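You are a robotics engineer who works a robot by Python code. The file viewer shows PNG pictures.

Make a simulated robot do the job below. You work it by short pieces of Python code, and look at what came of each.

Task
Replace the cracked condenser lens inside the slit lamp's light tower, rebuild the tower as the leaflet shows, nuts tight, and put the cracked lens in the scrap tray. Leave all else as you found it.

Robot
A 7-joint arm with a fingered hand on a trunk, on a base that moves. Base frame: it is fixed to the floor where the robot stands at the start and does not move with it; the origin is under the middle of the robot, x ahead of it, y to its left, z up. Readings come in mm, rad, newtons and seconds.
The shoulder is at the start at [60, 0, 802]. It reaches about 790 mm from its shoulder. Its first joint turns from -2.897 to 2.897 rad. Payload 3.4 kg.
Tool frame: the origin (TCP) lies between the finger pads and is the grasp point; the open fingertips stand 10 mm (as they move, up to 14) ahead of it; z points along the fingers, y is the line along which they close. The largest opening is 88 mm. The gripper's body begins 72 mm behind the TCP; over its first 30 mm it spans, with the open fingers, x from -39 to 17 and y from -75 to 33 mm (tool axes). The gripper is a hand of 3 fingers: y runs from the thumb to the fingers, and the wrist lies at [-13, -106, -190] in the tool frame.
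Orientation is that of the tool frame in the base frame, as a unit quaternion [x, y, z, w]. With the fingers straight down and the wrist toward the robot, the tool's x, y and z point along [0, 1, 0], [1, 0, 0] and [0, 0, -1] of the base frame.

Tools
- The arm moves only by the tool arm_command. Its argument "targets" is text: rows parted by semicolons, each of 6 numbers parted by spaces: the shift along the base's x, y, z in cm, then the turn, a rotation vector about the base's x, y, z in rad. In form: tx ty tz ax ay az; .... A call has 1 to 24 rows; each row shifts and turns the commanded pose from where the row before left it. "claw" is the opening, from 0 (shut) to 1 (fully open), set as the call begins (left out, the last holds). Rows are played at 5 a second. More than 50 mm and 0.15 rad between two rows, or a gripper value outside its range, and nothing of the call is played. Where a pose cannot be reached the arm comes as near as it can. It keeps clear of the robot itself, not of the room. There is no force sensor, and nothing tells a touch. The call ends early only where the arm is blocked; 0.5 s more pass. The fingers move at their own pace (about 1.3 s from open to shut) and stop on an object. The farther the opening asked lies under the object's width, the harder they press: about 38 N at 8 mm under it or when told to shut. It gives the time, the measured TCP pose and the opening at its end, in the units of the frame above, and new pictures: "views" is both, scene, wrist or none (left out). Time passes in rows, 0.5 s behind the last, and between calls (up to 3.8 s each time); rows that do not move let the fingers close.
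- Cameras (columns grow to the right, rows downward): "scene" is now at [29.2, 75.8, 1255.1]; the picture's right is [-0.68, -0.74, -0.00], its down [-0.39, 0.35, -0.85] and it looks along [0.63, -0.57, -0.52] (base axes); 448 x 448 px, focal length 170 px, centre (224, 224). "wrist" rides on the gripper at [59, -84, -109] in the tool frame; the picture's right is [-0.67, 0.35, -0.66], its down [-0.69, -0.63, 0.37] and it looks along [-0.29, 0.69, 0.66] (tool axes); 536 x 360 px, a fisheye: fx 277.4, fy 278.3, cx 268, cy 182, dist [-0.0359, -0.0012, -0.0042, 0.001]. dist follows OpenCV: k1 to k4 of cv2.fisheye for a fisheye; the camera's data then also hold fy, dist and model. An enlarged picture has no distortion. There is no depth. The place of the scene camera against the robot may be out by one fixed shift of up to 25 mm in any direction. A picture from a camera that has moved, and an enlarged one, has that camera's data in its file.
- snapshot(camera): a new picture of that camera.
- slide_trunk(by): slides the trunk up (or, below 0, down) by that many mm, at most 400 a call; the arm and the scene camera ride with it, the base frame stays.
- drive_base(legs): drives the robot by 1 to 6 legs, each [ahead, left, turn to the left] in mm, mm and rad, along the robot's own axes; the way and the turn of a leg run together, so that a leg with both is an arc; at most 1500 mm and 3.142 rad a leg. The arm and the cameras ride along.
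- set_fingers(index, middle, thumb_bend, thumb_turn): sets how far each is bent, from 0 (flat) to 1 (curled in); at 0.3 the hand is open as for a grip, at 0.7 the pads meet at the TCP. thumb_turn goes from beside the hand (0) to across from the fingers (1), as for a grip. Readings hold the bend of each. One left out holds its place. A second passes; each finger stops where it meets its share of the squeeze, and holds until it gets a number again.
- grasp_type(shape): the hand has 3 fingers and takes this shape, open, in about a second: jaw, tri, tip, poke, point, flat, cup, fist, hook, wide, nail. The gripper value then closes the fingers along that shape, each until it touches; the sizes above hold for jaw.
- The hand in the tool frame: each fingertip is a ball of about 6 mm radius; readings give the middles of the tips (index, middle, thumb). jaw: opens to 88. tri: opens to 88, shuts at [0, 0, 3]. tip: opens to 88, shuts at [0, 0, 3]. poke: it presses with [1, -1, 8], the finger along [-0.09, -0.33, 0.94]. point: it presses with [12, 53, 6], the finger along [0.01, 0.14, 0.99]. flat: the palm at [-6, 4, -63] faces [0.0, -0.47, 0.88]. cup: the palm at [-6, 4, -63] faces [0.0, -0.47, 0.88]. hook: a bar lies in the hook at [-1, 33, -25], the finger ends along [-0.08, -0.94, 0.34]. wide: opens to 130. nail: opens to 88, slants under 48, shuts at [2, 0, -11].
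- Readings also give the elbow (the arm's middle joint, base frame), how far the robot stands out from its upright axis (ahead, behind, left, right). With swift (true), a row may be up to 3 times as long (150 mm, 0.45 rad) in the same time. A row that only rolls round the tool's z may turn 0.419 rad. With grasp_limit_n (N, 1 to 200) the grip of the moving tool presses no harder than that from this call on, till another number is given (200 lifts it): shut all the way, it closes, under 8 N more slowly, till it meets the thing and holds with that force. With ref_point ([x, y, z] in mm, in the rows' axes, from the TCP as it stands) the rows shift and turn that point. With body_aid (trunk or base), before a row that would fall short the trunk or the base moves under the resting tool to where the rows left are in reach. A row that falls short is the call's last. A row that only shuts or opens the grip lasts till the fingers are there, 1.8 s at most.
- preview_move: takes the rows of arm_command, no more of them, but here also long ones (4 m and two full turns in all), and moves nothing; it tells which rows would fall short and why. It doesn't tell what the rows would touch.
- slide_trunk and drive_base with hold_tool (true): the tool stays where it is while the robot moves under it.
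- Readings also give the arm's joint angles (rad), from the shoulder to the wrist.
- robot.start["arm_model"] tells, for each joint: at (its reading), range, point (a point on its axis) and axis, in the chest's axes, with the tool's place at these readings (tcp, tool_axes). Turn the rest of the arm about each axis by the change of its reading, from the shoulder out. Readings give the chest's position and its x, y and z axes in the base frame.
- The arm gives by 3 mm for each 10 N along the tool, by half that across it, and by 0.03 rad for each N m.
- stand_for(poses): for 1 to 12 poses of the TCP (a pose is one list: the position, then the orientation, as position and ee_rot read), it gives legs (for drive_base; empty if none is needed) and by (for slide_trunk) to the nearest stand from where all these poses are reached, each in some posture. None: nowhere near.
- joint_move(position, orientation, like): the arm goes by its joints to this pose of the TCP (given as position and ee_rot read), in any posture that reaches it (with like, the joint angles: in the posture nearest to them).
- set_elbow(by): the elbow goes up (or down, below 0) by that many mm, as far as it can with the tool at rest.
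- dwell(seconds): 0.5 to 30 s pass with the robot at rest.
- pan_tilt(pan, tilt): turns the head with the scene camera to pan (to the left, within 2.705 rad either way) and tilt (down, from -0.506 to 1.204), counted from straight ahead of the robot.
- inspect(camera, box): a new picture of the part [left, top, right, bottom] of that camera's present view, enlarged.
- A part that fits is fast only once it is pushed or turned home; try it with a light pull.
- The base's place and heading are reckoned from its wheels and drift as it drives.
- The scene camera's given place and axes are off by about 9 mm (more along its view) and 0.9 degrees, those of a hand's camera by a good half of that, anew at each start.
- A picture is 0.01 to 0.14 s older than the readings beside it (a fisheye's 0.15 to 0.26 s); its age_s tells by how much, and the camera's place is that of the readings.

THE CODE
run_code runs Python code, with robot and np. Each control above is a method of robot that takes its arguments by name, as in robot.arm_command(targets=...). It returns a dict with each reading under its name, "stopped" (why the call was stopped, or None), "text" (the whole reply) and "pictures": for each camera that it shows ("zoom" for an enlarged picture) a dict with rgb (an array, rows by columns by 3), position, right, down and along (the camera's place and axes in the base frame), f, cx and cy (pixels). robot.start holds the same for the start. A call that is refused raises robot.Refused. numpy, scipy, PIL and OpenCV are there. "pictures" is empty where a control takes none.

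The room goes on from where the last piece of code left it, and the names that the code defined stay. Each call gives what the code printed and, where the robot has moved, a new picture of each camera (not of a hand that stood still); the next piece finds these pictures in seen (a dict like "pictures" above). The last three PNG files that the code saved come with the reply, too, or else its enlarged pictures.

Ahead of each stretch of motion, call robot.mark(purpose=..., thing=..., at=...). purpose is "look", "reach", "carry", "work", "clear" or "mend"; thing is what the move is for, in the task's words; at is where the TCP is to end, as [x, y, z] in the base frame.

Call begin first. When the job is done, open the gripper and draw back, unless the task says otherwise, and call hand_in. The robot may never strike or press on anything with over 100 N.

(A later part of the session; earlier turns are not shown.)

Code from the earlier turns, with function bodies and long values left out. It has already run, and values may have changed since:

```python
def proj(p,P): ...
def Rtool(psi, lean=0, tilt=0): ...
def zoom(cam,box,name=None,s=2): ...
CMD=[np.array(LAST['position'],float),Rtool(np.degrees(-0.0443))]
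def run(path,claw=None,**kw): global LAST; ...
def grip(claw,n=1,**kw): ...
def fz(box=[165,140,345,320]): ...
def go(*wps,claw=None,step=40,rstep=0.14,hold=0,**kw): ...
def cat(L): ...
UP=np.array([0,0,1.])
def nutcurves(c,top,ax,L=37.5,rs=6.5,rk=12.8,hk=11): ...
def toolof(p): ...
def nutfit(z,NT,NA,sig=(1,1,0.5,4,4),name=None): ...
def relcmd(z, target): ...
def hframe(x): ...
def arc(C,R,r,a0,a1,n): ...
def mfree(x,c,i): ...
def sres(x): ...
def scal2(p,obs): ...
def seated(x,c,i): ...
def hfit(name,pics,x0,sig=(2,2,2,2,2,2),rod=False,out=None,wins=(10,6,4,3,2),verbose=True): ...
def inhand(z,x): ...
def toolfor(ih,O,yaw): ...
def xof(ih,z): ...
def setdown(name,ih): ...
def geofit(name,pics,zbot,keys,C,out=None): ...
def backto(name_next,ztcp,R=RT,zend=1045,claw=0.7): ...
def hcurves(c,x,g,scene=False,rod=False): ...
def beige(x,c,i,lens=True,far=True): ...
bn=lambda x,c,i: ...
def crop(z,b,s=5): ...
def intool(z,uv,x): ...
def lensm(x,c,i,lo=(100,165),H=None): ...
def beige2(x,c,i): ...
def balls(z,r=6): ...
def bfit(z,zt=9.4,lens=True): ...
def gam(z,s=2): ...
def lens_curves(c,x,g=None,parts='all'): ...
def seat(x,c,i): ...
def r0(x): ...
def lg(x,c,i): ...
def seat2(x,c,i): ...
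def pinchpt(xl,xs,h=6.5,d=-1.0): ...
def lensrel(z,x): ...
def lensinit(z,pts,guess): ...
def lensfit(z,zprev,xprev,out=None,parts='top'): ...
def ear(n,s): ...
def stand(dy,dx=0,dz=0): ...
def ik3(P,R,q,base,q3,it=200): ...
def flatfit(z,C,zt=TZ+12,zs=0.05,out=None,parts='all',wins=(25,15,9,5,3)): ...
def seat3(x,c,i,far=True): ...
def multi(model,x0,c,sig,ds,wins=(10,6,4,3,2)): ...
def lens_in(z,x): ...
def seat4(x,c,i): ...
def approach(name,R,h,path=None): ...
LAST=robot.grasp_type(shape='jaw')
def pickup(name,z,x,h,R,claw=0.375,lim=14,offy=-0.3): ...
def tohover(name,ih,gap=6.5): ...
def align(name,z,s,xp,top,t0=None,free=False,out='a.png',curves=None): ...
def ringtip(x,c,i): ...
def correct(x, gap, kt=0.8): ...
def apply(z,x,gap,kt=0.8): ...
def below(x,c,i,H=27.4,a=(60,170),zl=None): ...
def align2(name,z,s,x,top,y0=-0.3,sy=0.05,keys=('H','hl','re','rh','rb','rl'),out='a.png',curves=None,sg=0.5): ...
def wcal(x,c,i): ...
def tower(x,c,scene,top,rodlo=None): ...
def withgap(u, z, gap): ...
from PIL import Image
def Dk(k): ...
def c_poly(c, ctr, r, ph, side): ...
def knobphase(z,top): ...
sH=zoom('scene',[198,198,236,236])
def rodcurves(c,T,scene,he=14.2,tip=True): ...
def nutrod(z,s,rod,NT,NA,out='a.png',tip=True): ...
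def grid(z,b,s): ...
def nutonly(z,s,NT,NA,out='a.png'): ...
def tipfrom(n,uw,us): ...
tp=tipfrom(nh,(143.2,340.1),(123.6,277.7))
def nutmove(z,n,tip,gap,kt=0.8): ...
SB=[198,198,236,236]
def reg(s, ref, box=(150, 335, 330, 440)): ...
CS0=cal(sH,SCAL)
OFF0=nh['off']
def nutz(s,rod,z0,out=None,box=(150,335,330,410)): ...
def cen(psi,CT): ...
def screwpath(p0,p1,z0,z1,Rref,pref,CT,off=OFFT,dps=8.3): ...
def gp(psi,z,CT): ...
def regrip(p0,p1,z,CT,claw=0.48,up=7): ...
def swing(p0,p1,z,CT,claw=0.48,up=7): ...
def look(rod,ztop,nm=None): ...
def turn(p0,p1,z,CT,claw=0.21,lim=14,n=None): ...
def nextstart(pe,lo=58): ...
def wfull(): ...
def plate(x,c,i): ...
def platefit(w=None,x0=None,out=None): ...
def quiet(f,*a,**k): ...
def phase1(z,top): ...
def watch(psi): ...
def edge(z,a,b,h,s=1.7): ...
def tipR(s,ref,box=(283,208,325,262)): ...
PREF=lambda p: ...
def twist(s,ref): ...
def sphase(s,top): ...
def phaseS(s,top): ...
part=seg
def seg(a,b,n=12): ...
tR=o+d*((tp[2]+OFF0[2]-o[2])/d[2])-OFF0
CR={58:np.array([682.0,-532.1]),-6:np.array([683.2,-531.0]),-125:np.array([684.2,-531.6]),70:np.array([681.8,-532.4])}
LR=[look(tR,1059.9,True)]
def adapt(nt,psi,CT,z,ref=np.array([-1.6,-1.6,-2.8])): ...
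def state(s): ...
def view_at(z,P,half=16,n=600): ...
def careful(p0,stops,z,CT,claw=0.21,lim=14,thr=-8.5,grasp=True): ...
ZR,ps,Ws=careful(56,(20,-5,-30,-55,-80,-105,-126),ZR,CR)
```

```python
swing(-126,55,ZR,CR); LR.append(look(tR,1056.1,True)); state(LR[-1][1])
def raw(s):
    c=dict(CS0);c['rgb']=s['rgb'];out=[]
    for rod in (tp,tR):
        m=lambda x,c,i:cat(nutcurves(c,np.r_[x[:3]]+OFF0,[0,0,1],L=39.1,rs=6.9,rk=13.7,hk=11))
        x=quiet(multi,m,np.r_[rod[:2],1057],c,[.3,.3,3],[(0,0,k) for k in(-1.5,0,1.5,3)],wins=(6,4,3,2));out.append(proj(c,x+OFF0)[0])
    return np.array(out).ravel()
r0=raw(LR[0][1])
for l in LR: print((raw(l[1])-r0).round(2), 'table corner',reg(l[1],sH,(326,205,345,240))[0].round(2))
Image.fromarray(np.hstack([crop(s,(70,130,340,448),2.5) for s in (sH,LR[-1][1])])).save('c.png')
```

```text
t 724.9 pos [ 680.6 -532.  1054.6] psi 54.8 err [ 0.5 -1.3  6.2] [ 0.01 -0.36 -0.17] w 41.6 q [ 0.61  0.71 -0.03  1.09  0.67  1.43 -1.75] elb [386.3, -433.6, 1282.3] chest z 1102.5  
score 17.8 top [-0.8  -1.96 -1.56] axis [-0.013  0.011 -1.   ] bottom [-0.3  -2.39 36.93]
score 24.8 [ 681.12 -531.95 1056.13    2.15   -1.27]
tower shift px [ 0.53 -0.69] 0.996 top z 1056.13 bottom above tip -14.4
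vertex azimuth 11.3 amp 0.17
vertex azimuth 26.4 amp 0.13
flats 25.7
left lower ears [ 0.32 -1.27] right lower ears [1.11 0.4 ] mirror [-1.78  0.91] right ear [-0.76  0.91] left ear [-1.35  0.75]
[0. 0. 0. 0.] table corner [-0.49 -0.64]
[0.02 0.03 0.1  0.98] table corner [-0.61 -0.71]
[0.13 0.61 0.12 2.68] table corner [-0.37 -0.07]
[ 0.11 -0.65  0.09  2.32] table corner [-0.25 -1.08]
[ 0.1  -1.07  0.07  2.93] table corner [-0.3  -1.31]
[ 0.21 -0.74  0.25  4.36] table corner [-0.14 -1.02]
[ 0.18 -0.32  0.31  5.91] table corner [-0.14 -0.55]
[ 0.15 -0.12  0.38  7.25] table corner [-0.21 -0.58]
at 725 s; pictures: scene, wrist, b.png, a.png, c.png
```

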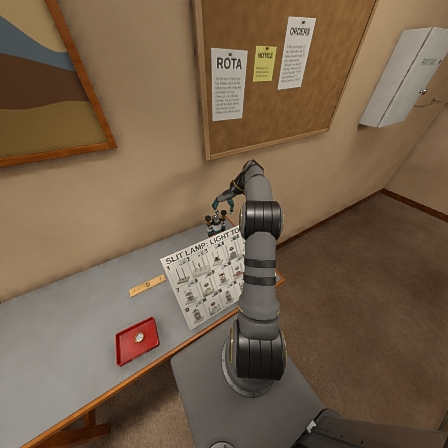

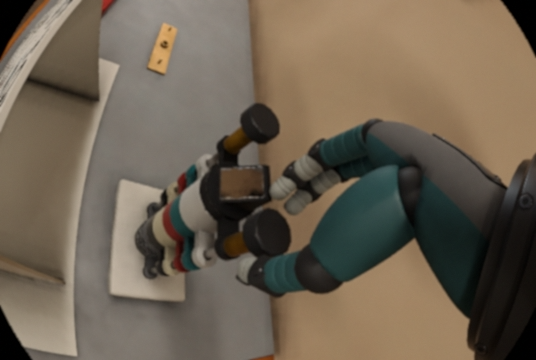

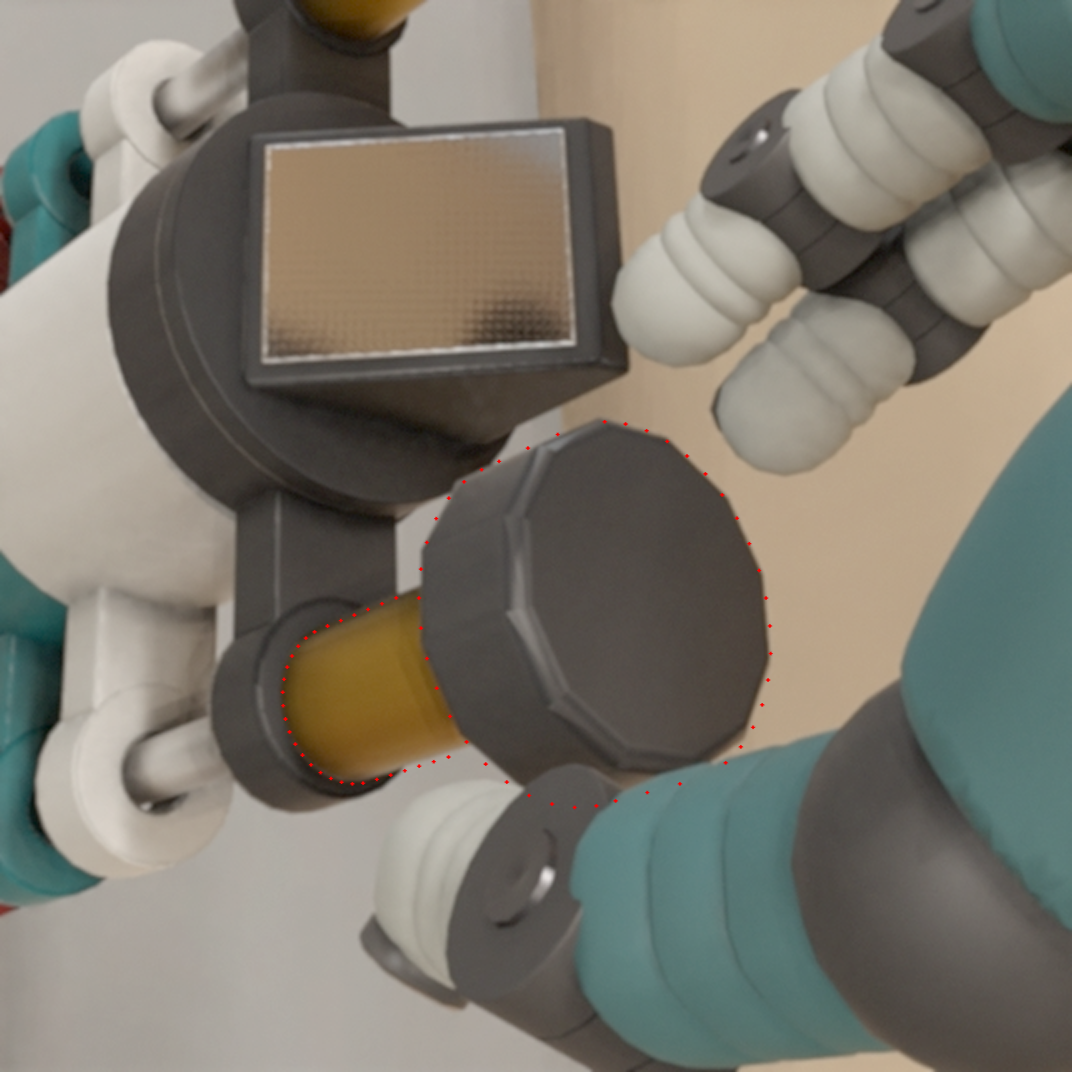

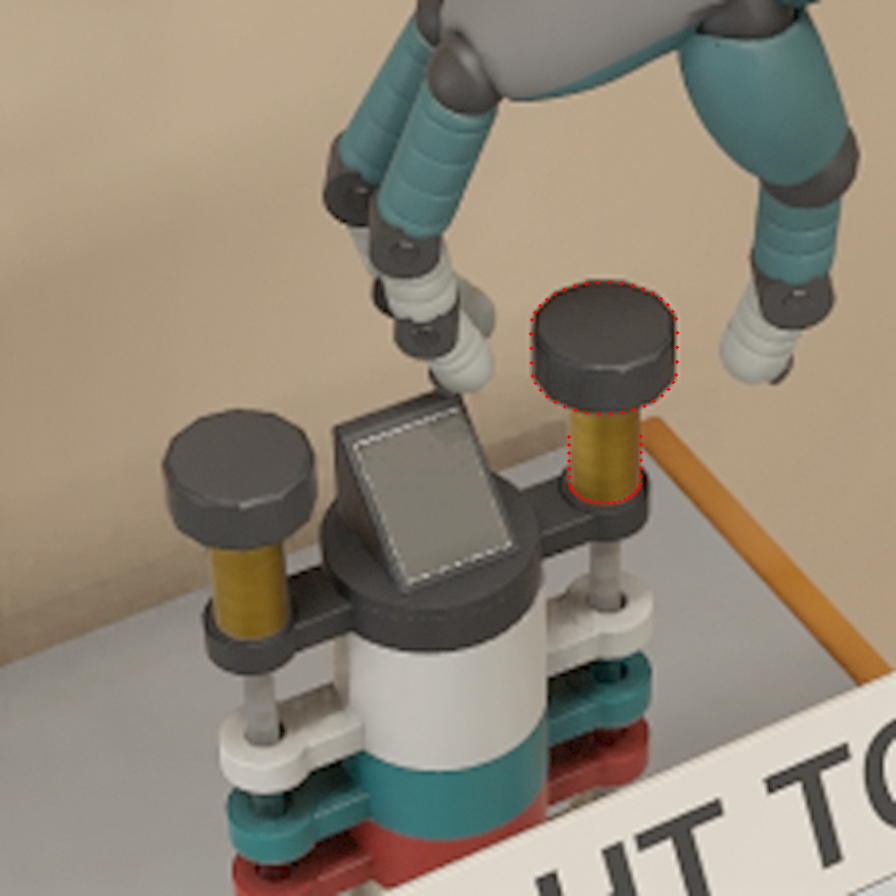

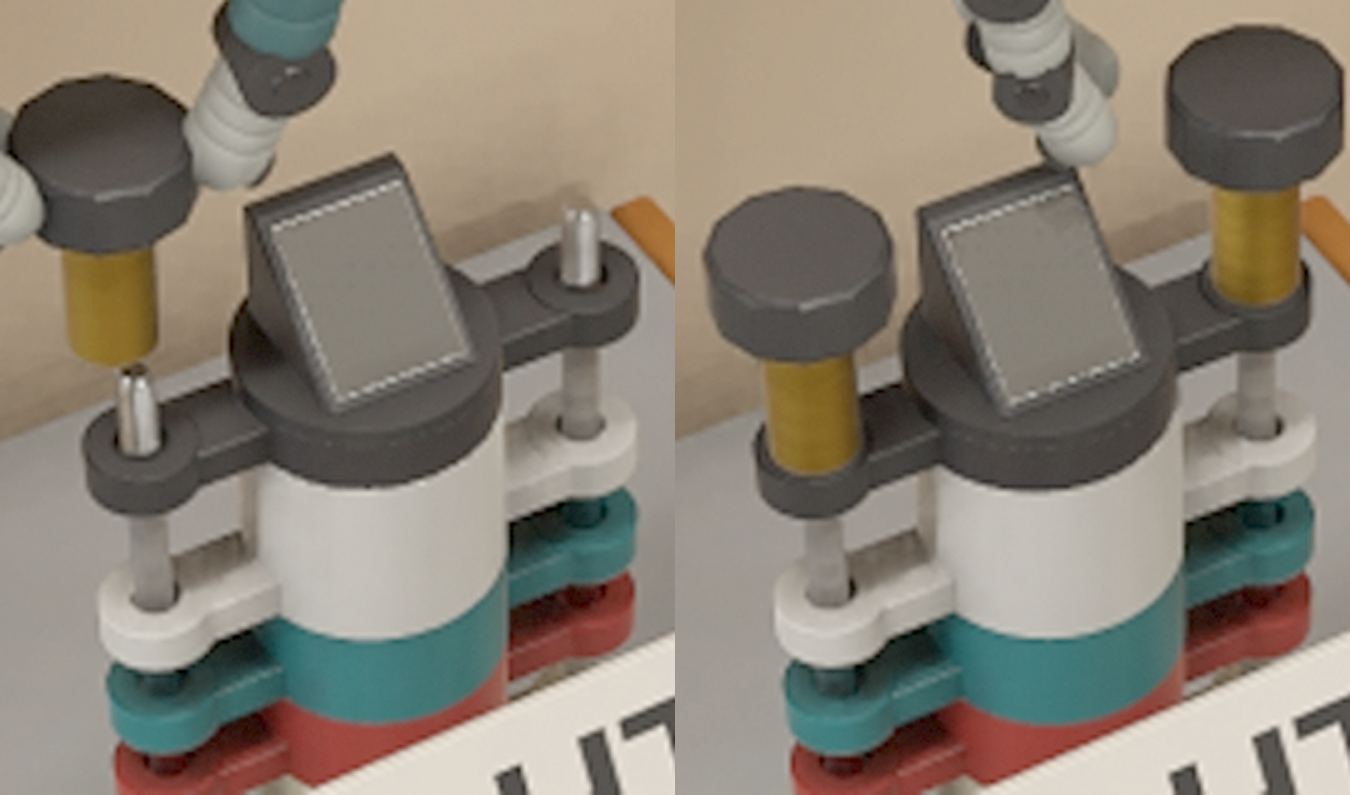

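```python
ZR=adapt(LR[-1][2],55,CR,ZR)-0.3
ZR,ps,Ws=careful(56,(36,16,-4,-24,-44),ZR,CR)
```

```text
t 726.3 pos [ 680.8 -531.5 1051.5] psi 55.9 err [ 1.3 -0.8  4.1] [ 0.04 -0.25 -0.08] w 24.1 q [ 0.61  0.72 -0.02  1.07  0.67  1.44 -1.77] elb [385.5, -433.5, 1276.3] chest z 1102.5  
psi 56 knob in tool [-1.9 -0.6 -4.8] lag -3.4 (amp 0.08) plate [ 689.1 -491.1   -4.3] tips [[4.8, 15.4, 2.9], [-9.4, 18.2, 3.1], [-0.7, -16.7, 1.6]]
t 728.0 pos [ 680.5 -531.  1051.8] psi 35.6 err [-0.1 -1.   4.5] [ 0.05 -0.15 -0.41] w 22.0 q [ 0.54  0.55 -0.12  1.34  0.76  1.17 -1.58] elb [367.6, -407.6, 1305.8] chest z 1103.0  
psi 36 knob in tool [-1.9 -1.1 -4.5] lag 1.5 (amp 0.17) plate [ 689.  -492.9   -4.2] tips [[4.5, 14.4, 2.9], [-9.3, 17.8, 3.0], [1.2, -15.8, 2.8]]
t 729.6 pos [ 682.2 -529.4 1052.1] psi 15.8 err [0.5 0.1 4.8] [-0.41  0.02 -0.15] w 20.6 q [ 0.45  0.42 -0.18  1.54  0.75  0.9  -1.31] elb [353.6, -387.1, 1327.5] chest z 1102.6  
psi 16 knob in tool [-1.7 -1.4 -4.3] lag 1.6 (amp 0.13) plate [ 689.6 -493.1   -4.6] tips [[4.5, 14.4, 2.9], [-9.2, 17.9, 4.0], [1.2, -15.8, 2.8]]
t 731.3 pos [ 683.8 -529.  1053.6] psi -4.2 err [0.9 0.3 6.4] [-0.08 -0.08 -0.21] w 20.7 q [ 0.31  0.33 -0.26  1.68  0.64  0.65 -0.92] elb [337.0, -360.5, 1337.0] chest z 1102.6  
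psi -4 knob in tool [-2.1 -2.3 -4.2] lag 1.6 (amp 0.10) plate [ 688.9 -494.5   -4.7] tips [[4.5, 14.4, 2.9], [-10.5, 17.4, 2.8], [0.1, -16.8, 1.5]]
t 732.6 pos [ 684.6 -528.8 1052. ] psi -24.2 err [0.9 0.8 4.8] [ 0.06 -0.1  -0.24] w 20.3 q [ 0.06  0.29 -0.45  1.75  0.35  0.5  -0.32] elb [333.7, -337.6, 1342.0] chest z 1102.6  
psi -24 knob in tool [-2.1 -1.5 -4. ] lag 3.9 (amp 0.14) plate [ 689.3 -493.9   -5.6] tips [[4.5, 14.4, 2.9], [-9.6, 18.7, 3.0], [0.1, -16.8, 1.5]]
t 734.1 pos [ 687.1 -530.5 1051.6] psi -44.5 err [ 2.7 -0.3  4.5] [-0.06 -0.15 -0.46] w 20.7 q [-0.27  0.36 -0.74  1.73  0.03  0.52  0.36] elb [345.8, -310.0, 1340.2] chest z 1102.6  
psi -44 knob in tool [-2.1 -1.4 -4.3] lag -1.4 (amp 0.08) plate [ 687.8 -495.6   -4.4] tips [[4.5, 14.4, 2.9], [-8.7, 19.2, 4.2], [0.1, -16.8, 1.5]]
at 734 s; pictures: scene, wrist, c.png
```

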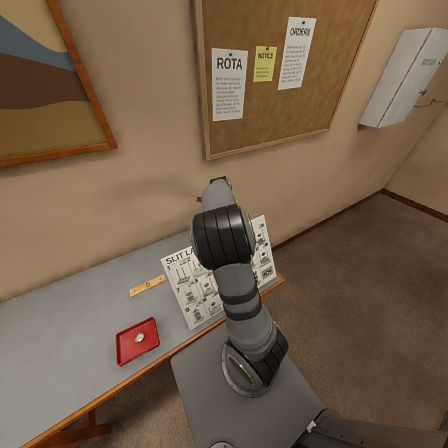

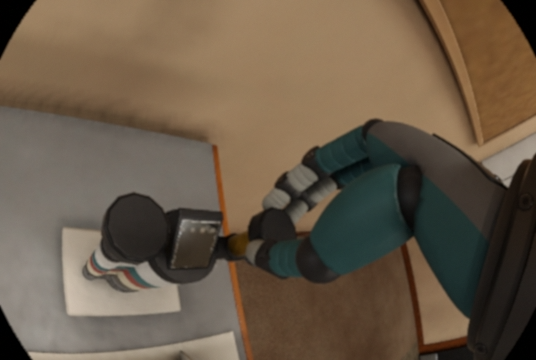

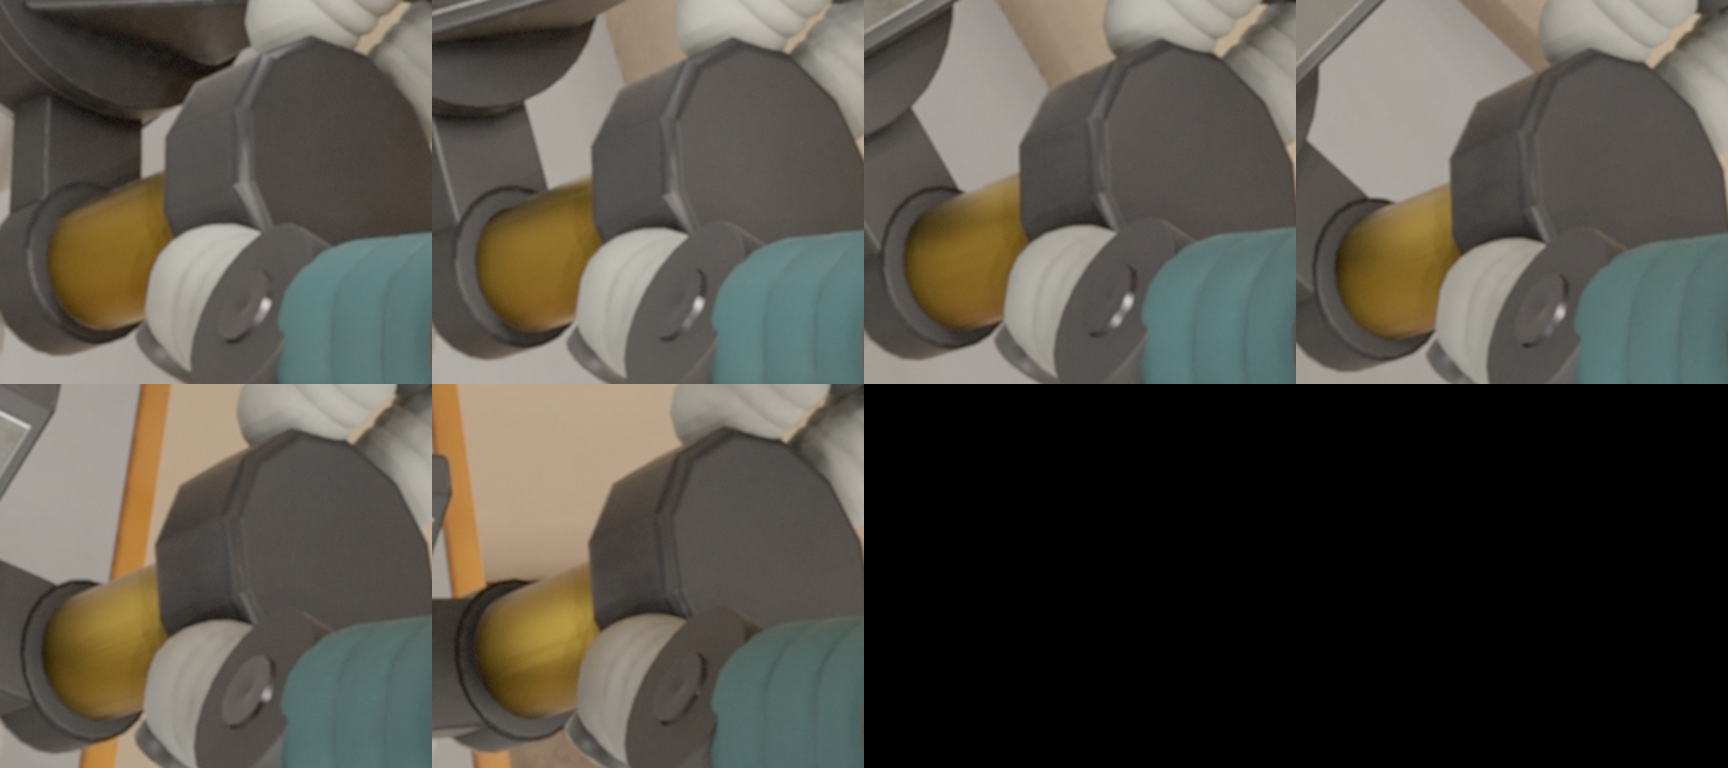

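```python
ZR,ps,Ws2=careful(-44,(-64,-84,-104),ZR,CR,grasp=False)
```

```text
psi -44 knob in tool [-2.1 -1.3 -4.2] lag -2.5 (amp 0.10) plate [ 687.8 -495.6   -4.4] tips [[4.5, 14.4, 2.9], [-8.7, 19.2, 4.2], [0.1, -16.8, 1.5]]
t 735.4 pos [ 687.9 -531.2 1053.1] psi -64.2 err [ 3.  -0.3  6. ] [-0.14  0.09 -0.23] w 21.0 q [-0.46  0.5  -0.93  1.64 -0.06  0.69  0.8 ] elb [372.4, -278.3, 1322.8] chest z 1102.3  
psi -64 knob in tool [-2.3 -1.2 -3.6] lag -13.7 (amp 0.08) plate [ 687.2 -496.3   -5.5] tips [[4.5, 14.4, 2.9], [-8.7, 19.2, 4.2], [0.5, -16.7, 2.3]]
t 737.0 pos [ 688.2 -531.5 1052.5] psi -84.2 err [3.  0.2 5.5] [-0.23  0.1  -0.16] w 19.9 q [-0.48  0.67 -1.01  1.48 -0.02  0.94  1.12] elb [404.5, -264.8, 1292.5] chest z 1102.3  
psi -84 knob in tool [-2.1 -2.8 -3.1] lag -7.5 (amp 0.14) plate [ 684.6 -494.8   -4.4] tips [[4.7, 12.2, 3.4], [-9.6, 18.2, 2.3], [2.7, -14.2, 1.9]]
t 738.7 pos [ 687.1 -533.6 1053. ] psi -104.5 err [ 1.8 -1.2  6. ] [-0.45  0.06 -0.48] w 19.9 q [-0.4   0.83 -1.03  1.25  0.05  1.23  1.38] elb [432.6, -268.9, 1263.9] chest z 1103.1  
psi -104 knob in tool [-3.5 -4.9 -2.8] lag 3.0 (amp 0.25) plate [ 685.8 -494.5   -4.7] tips [[4.1, 13.3, 1.8], [-9.6, 18.8, 4.4], [1.2, -12.7, 1.8]]
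at 739 s; pictures: scene, wrist, c.png
```

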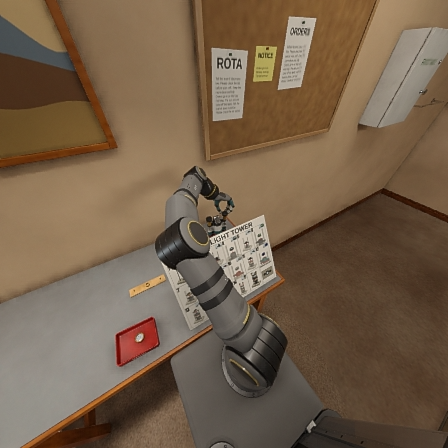

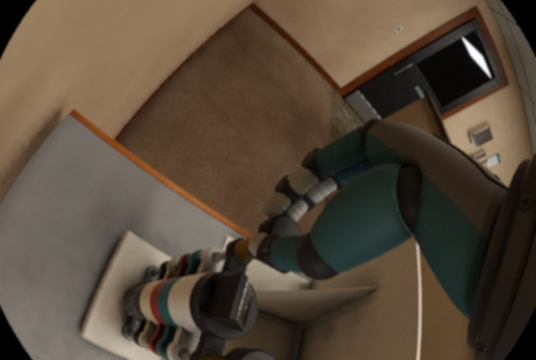

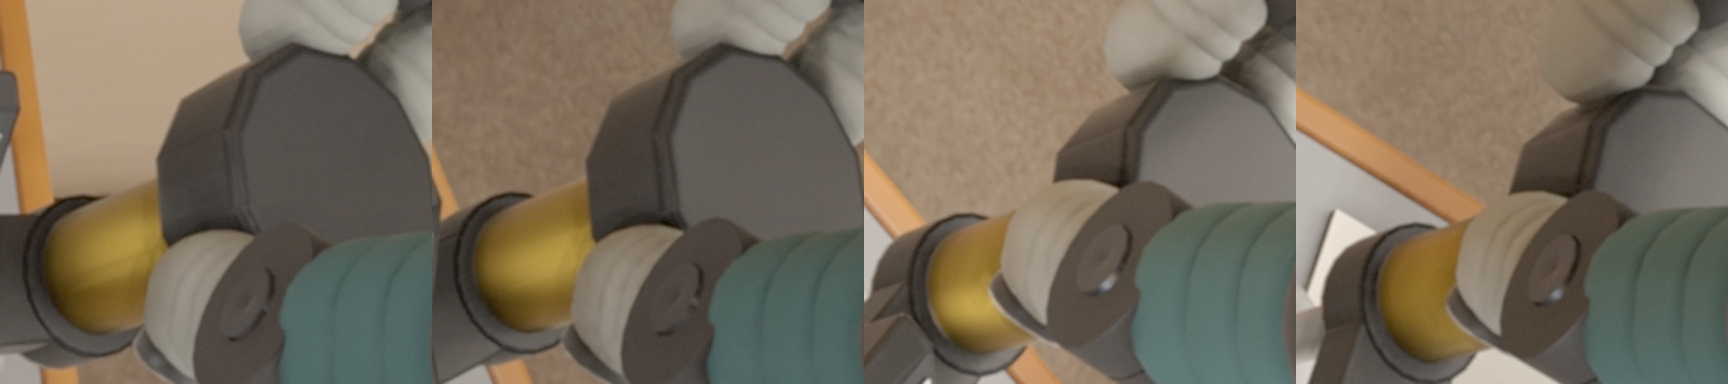

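```python
robot.mark(purpose='clear',thing='right nut',at=[686,-533,1053])
grip(0.52,n=3)
zO=fz([170,140,350,320]); P,R=toolof(zO); nt,na=nutfit(zO,np.array([-2,-1.5,-3]),R.T@UP,sig=(2,2,.5,1,1),name='b.png'); platefit(out='a.png')
sO=zoom('scene',SB,'c.png',2); print(LAST['fingertips'], (knobphase(zO,P+R@nt)+15)%30)
```

```text
t 740.4 pos [ 686.  -531.5 1051.7] psi -104.4 err [0.7 0.9 4.7] [ 0.03  0.23 -0.36] w 44.6 q [-0.4   0.83 -1.03  1.26  0.05  1.24  1.38] elb [433.1, -266.1, 1266.6] chest z 1102.7  
score 18.8 top [ 0.61 -0.69 -3.84] axis [-0.027  0.007 -1.   ] bottom [ 1.65 -0.98 34.64]
plate [ 687.2 -494.    -4.3   49.4   73. ] score 13.8
vertex azimuth 13.5 amp 0.14
vertex azimuth 9.1 amp 0.19
[[4.8, 28.8, 2.9], [-10.0, 29.4, 3.0], [-0.1, -28.1, 2.6]] 25.91369262494044
at 740 s; pictures: scene, wrist, b.png, a.png, c.png
```

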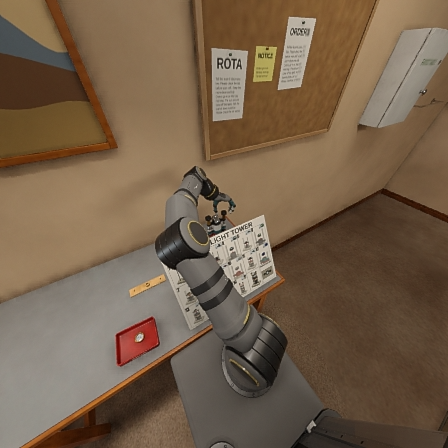

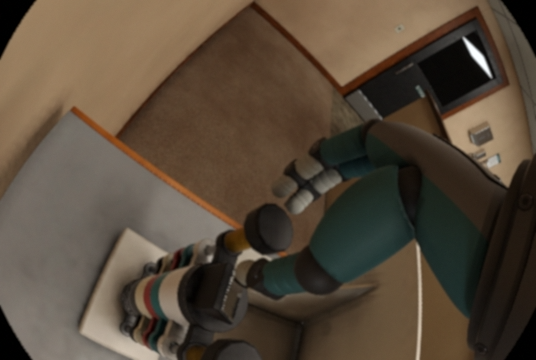

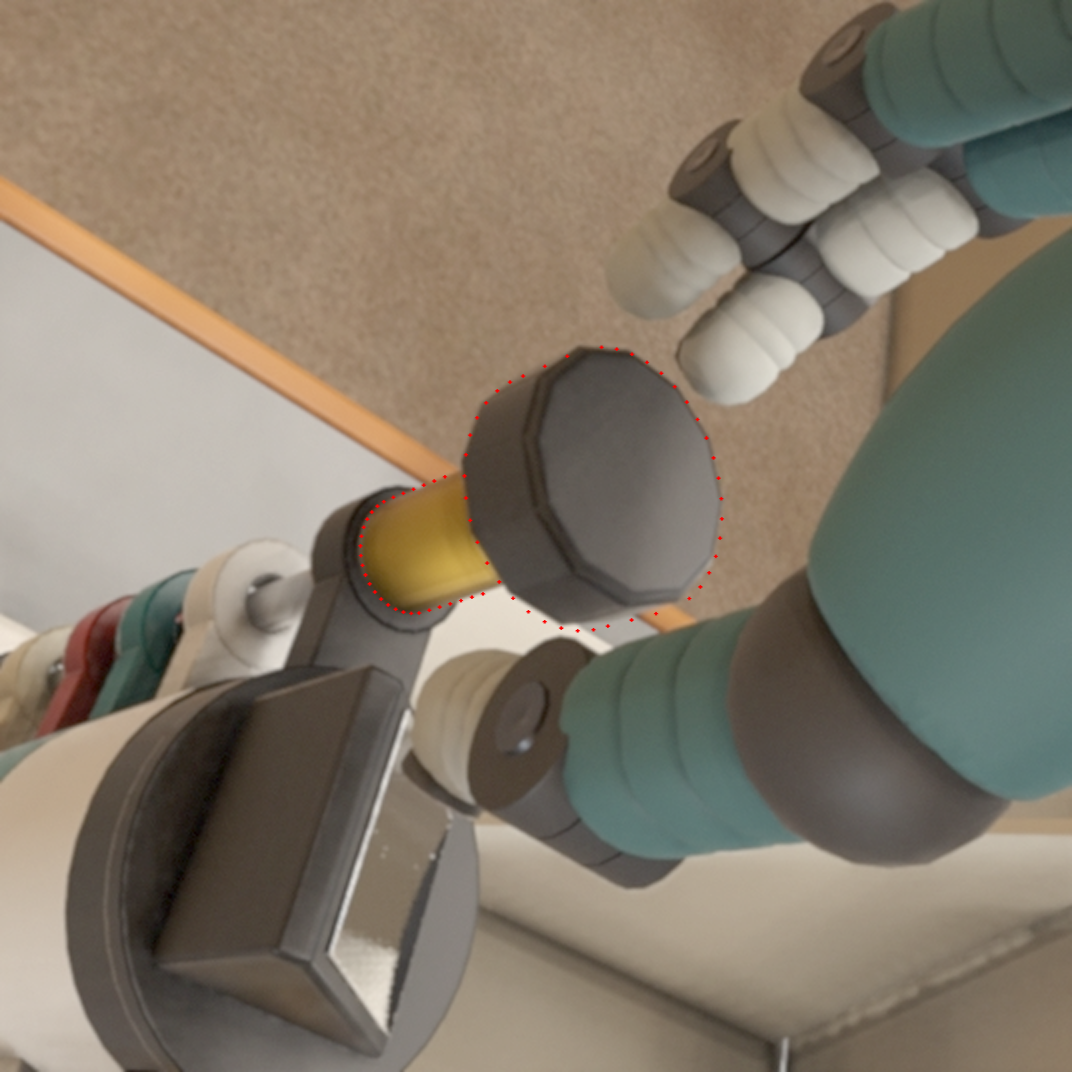

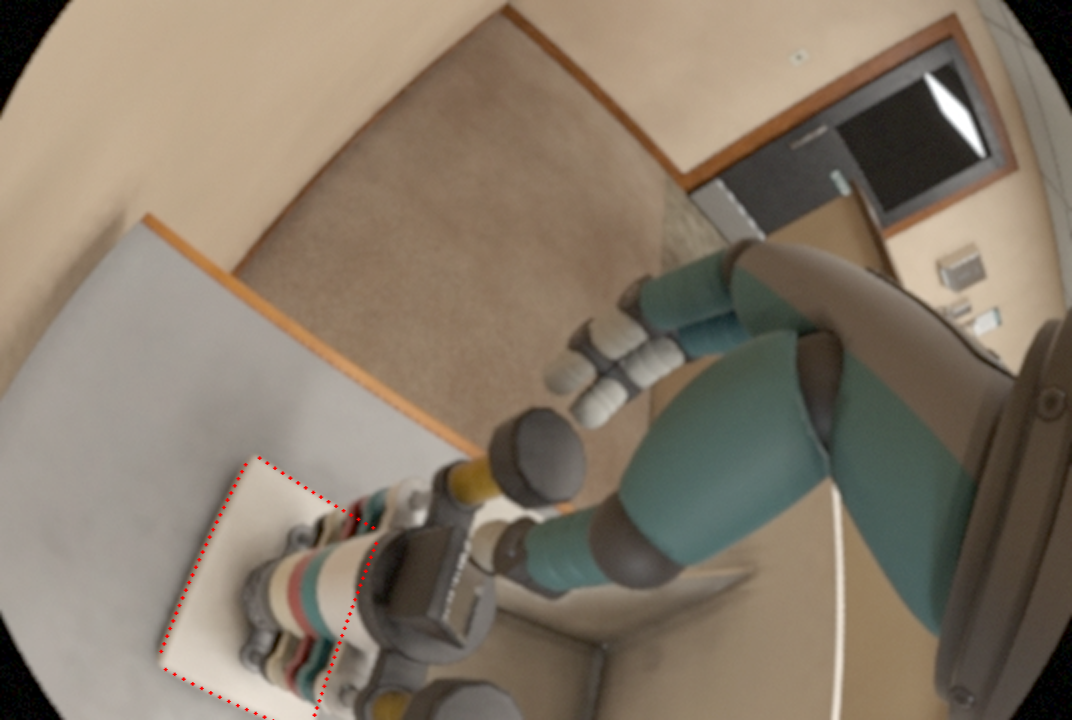

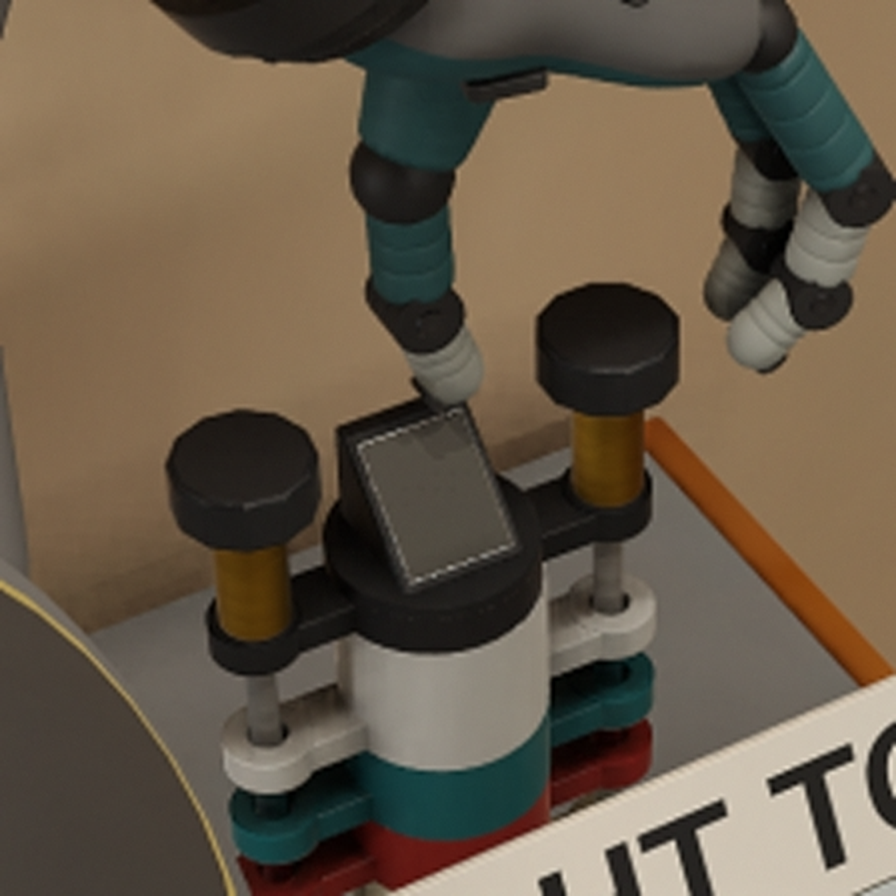

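```python
robot.mark(purpose='work',thing='right nut: final snug',at=[686,-533,1053])
P,R=toolof(zO); K=P+R@nt                       # knob top as seen
def hold_at(z,K,psi,off): 
    Rr=Rtool(psi);return (relcmd(z,K-Rr@np.array(off,float)),Rr)
OFK=(-0.8,-1.2,-3.8)
a=hold_at(zO,K,-92,OFK); print(a[0]-CMD[0])
go(a,hold=1)
run([a]*4,0.17,grasp_limit_n=22); Wf=[watch(-92)]
for psi in (-99,-106):
    b=hold_at(zO,K,psi,OFK); run([b,b]); Wf.append(watch(psi))
Image.fromarray(np.hstack([crop(w[0],(130,180,400,420),2.2) for w in Wf])).save('c.png')
```

```text
[ 1.54294068 -0.71336929  0.03785993]
t 741.6 pos [ 687.9 -533.9 1051.2] psi -92.3 err [ 1.1 -0.8  4.2] [-0.11  0.35 -0.29] w 44.6 q [-0.46  0.75 -1.03  1.39  0.03  1.06  1.21] elb [416.1, -264.1, 1277.2] chest z 1102.1  
t 744.8 pos [ 688.4 -533.9 1051.3] psi -92.3 err [ 1.6 -0.8  4.3] [-0.11  0.35 -0.29] w 20.2 q [-0.46  0.75 -1.04  1.39  0.03  1.06  1.21] elb [416.1, -264.1, 1277.2] chest z 1102.1  
psi -92 knob in tool [-1.9 -1.9 -3.6] lag -3.8 (amp 0.07) plate [ 686.6 -494.6   -4.1] tips [[5.2, 14.3, 3.1], [-10.2, 15.9, 2.6], [-0.1, -16.4, 2.7]]
t 745.7 pos [ 688.  -534.8 1052.2] psi -99.2 err [ 1.3 -1.6  5.2] [-0.11  0.12 -0.18] w 19.0 q [-0.43  0.81 -1.04  1.31  0.05  1.16  1.3 ] elb [426.2, -263.6, 1271.7] chest z 1101.7  
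psi -99 knob in tool [-2.6 -2.4 -4.3] lag 2.2 (amp 0.11) plate [ 685.5 -493.3   -4.6] tips [[5.6, 13.2, 2.6], [-10.4, 16.2, 4.0], [-0.1, -16.4, 2.7]]
t 746.7 pos [ 687.3 -534.4 1051.4] psi -106.2 err [ 0.8 -1.1  4.4] [-0.23  0.03 -0.21] w 19.3 q [-0.39  0.86 -1.05  1.22  0.08  1.27  1.39] elb [439.1, -269.1, 1259.5] chest z 1101.7  
psi -106 knob in tool [-2.7 -1.9 -4. ] lag 5.8 (amp 0.10) plate [ 687.  -493.8   -4.5] tips [[5.7, 14.0, 3.2], [-8.9, 16.6, 4.3], [-0.1, -16.4, 2.7]]
at 747 s; pictures: scene, wrist, c.png
```

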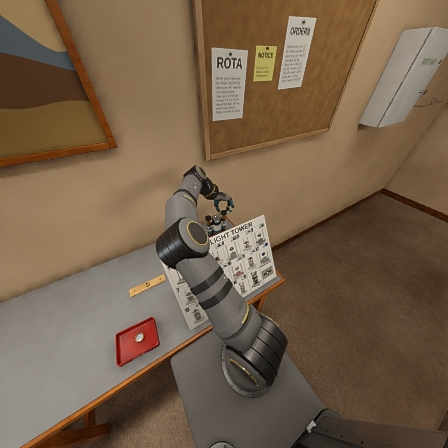

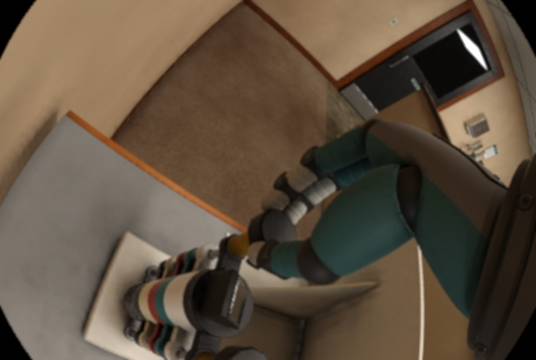

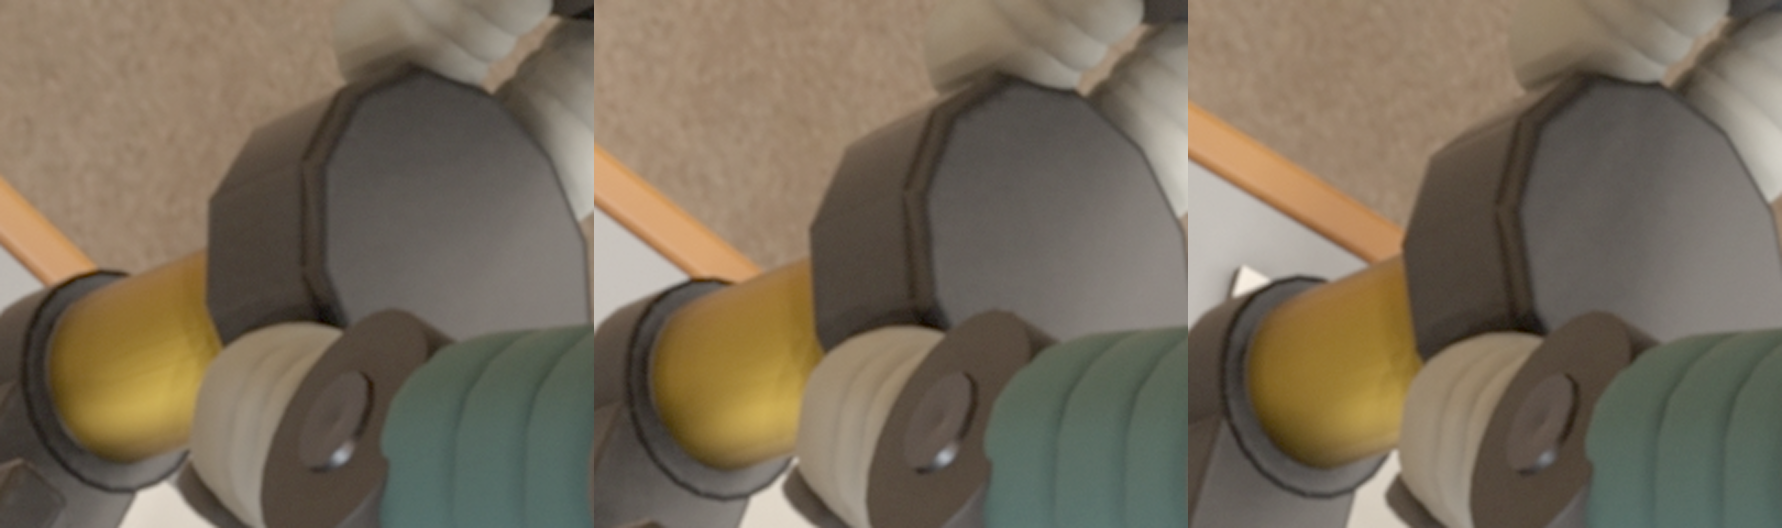

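```python
for psi in (-113,):
    b=hold_at(zO,K,psi,OFK); run([b,b]); Wf.append(watch(psi))
Image.fromarray(np.hstack([crop(w[0],(130,180,400,420),2.2) for w in Wf[-3:]])).save('c.png')
```

```text
t 747.5 pos [ 688.1 -535.4 1052.2] psi -113.0 err [ 1.8 -2.1  5.2] [-0.22  0.05  0.04] w 19.3 q [-0.35  0.91 -1.05  1.13  0.11  1.37  1.47] elb [445.9, -275.7, 1247.1] chest z 1101.7  
psi -113 knob in tool [-3.1 -1.6 -3.3] lag 4.2 (amp 0.07) plate [ 687.2 -495.3   -6. ] tips [[5.7, 14.0, 3.2], [-9.5, 16.1, 3.3], [0.4, -17.1, 2.1]]
at 747 s; pictures: scene, wrist, c.png
```

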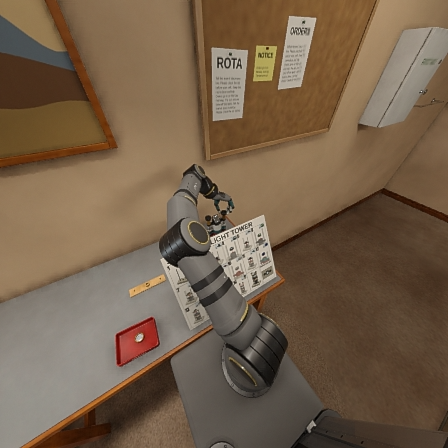

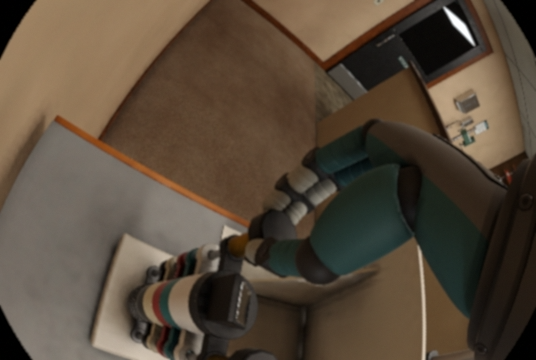

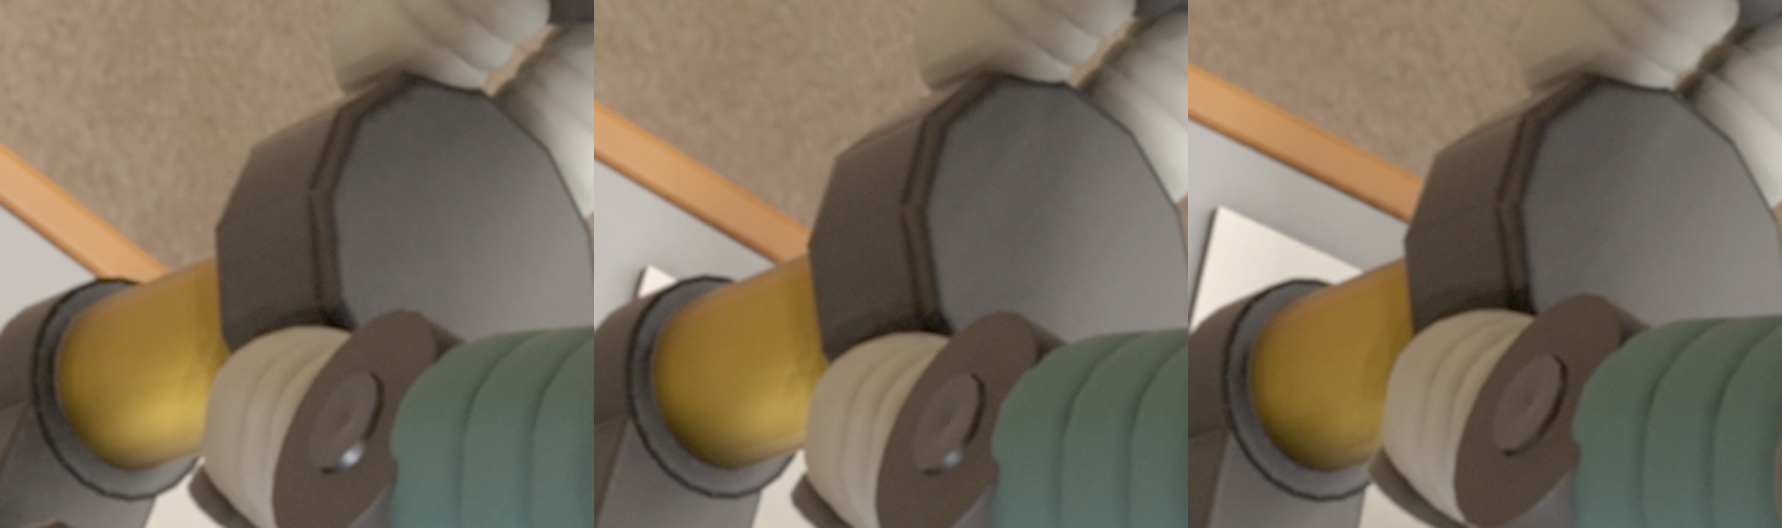

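```python
s1=zoom('scene',SB)
def tw(s,ref):
    l=reg(s,ref,(108,345,160,405))[0];r=reg(s,ref,(283,285,330,345))[0];t=reg(s,ref,(335,205,400,280))[0];print('left ears',l.round(2),'right ears',r.round(2),'table',t.round(2),'twist deg %.2f'%(((r-l)@np.array([1.25,1.35])/(1.25**2+1.35**2))/76.6*-57.3))
tw(s1,sO)
Image.fromarray(np.hstack([crop(s,(70,110,400,448),2.2) for s in (sO,s1)])).save('c.png')
```

```text
left ears [-0.15 -0.82] right ears [ 0.18 -1.14] table [2.77 1.9 ] twist deg 0.00
at 747 s; pictures: c.png
```

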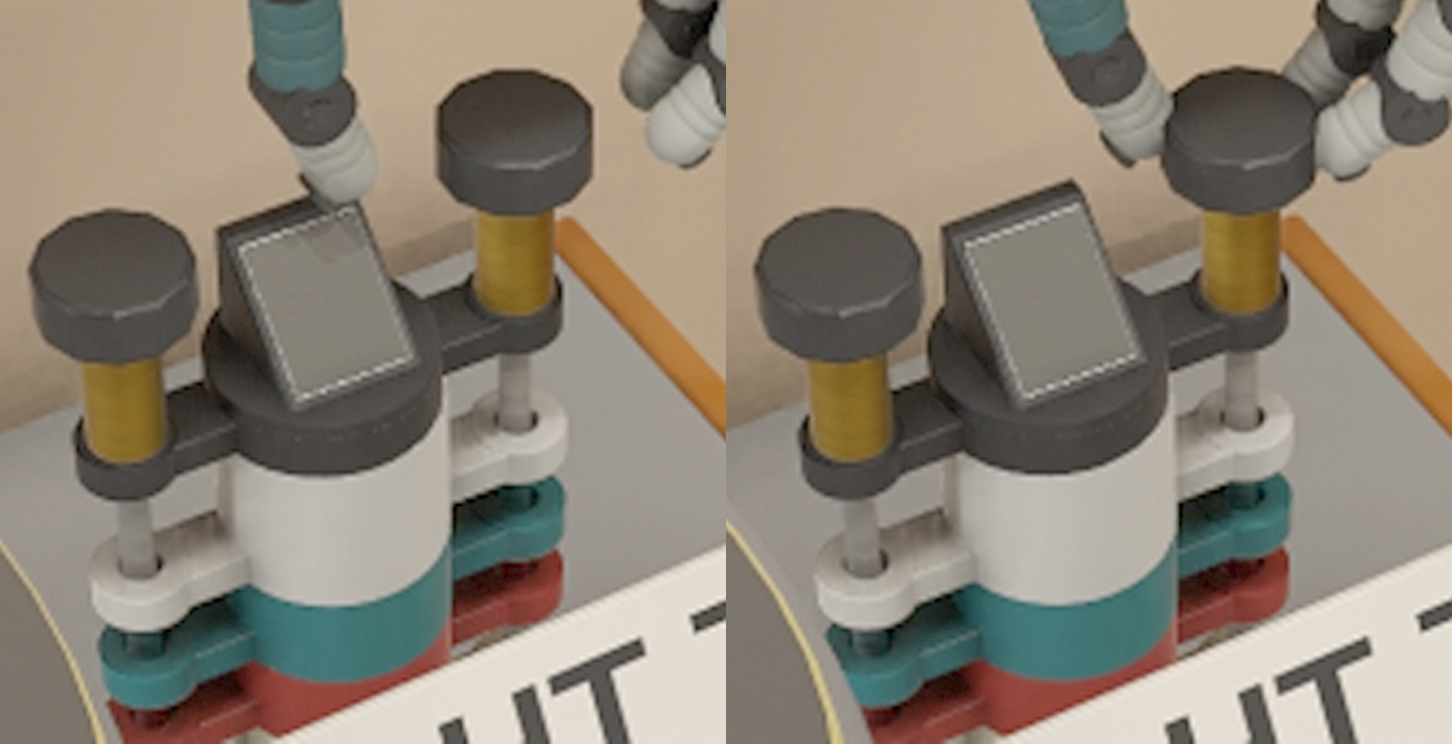

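```python
for psi in (-120,-127):
    b=hold_at(zO,K,psi,OFK); run([b,b]); Wf.append(watch(psi))
    if np.hypot(*(quiet(nutfit,Wf[-1][0],np.array([-2.5,-2,-3.5]),np.array([0,0,-1.]))[0][:2]-[-2,-1.7]))>2.2: print('rolling out');break
Image.fromarray(np.hstack([crop(w[0],(130,180,400,420),2.2) for w in Wf[-3:]])).save('c.png')
s1=zoom('scene',SB,'b.png',2)
```

```text
t 748.1 pos [ 686.9 -535.7 1051.9] psi -120.0 err [ 0.7 -2.3  4.9] [ 0.03  0.11 -0.02] w 19.2 q [-0.29  0.96 -1.04  1.02  0.14  1.49  1.56] elb [453.0, -289.5, 1238.1] chest z 1102.1  
psi -120 knob in tool [-3.2 -2.  -4. ] lag 0.6 (amp 0.12) plate [ 686.3 -495.2   -6.3] tips [[5.7, 14.0, 3.2], [-9.5, 16.1, 3.3], [1.0, -16.2, 2.0]]
t 748.8 pos [ 686.1 -536.7 1051.7] psi -127.2 err [ 0.1 -3.3  4.7] [-0.18  0.18 -0.2 ] w 19.2 q [-0.23  1.02 -1.04  0.91  0.17  1.61  1.65] elb [462.9, -300.4, 1223.4] chest z 1102.1  
psi -127 knob in tool [-3.2 -1.7 -3.8] lag 1.2 (amp 0.14) plate [ 685.5 -495.    -6.6] tips [[5.7, 14.0, 3.2], [-10.3, 17.0, 2.9], [1.0, -16.2, 2.0]]
at 749 s; pictures: scene, wrist, c.png, b.png
```

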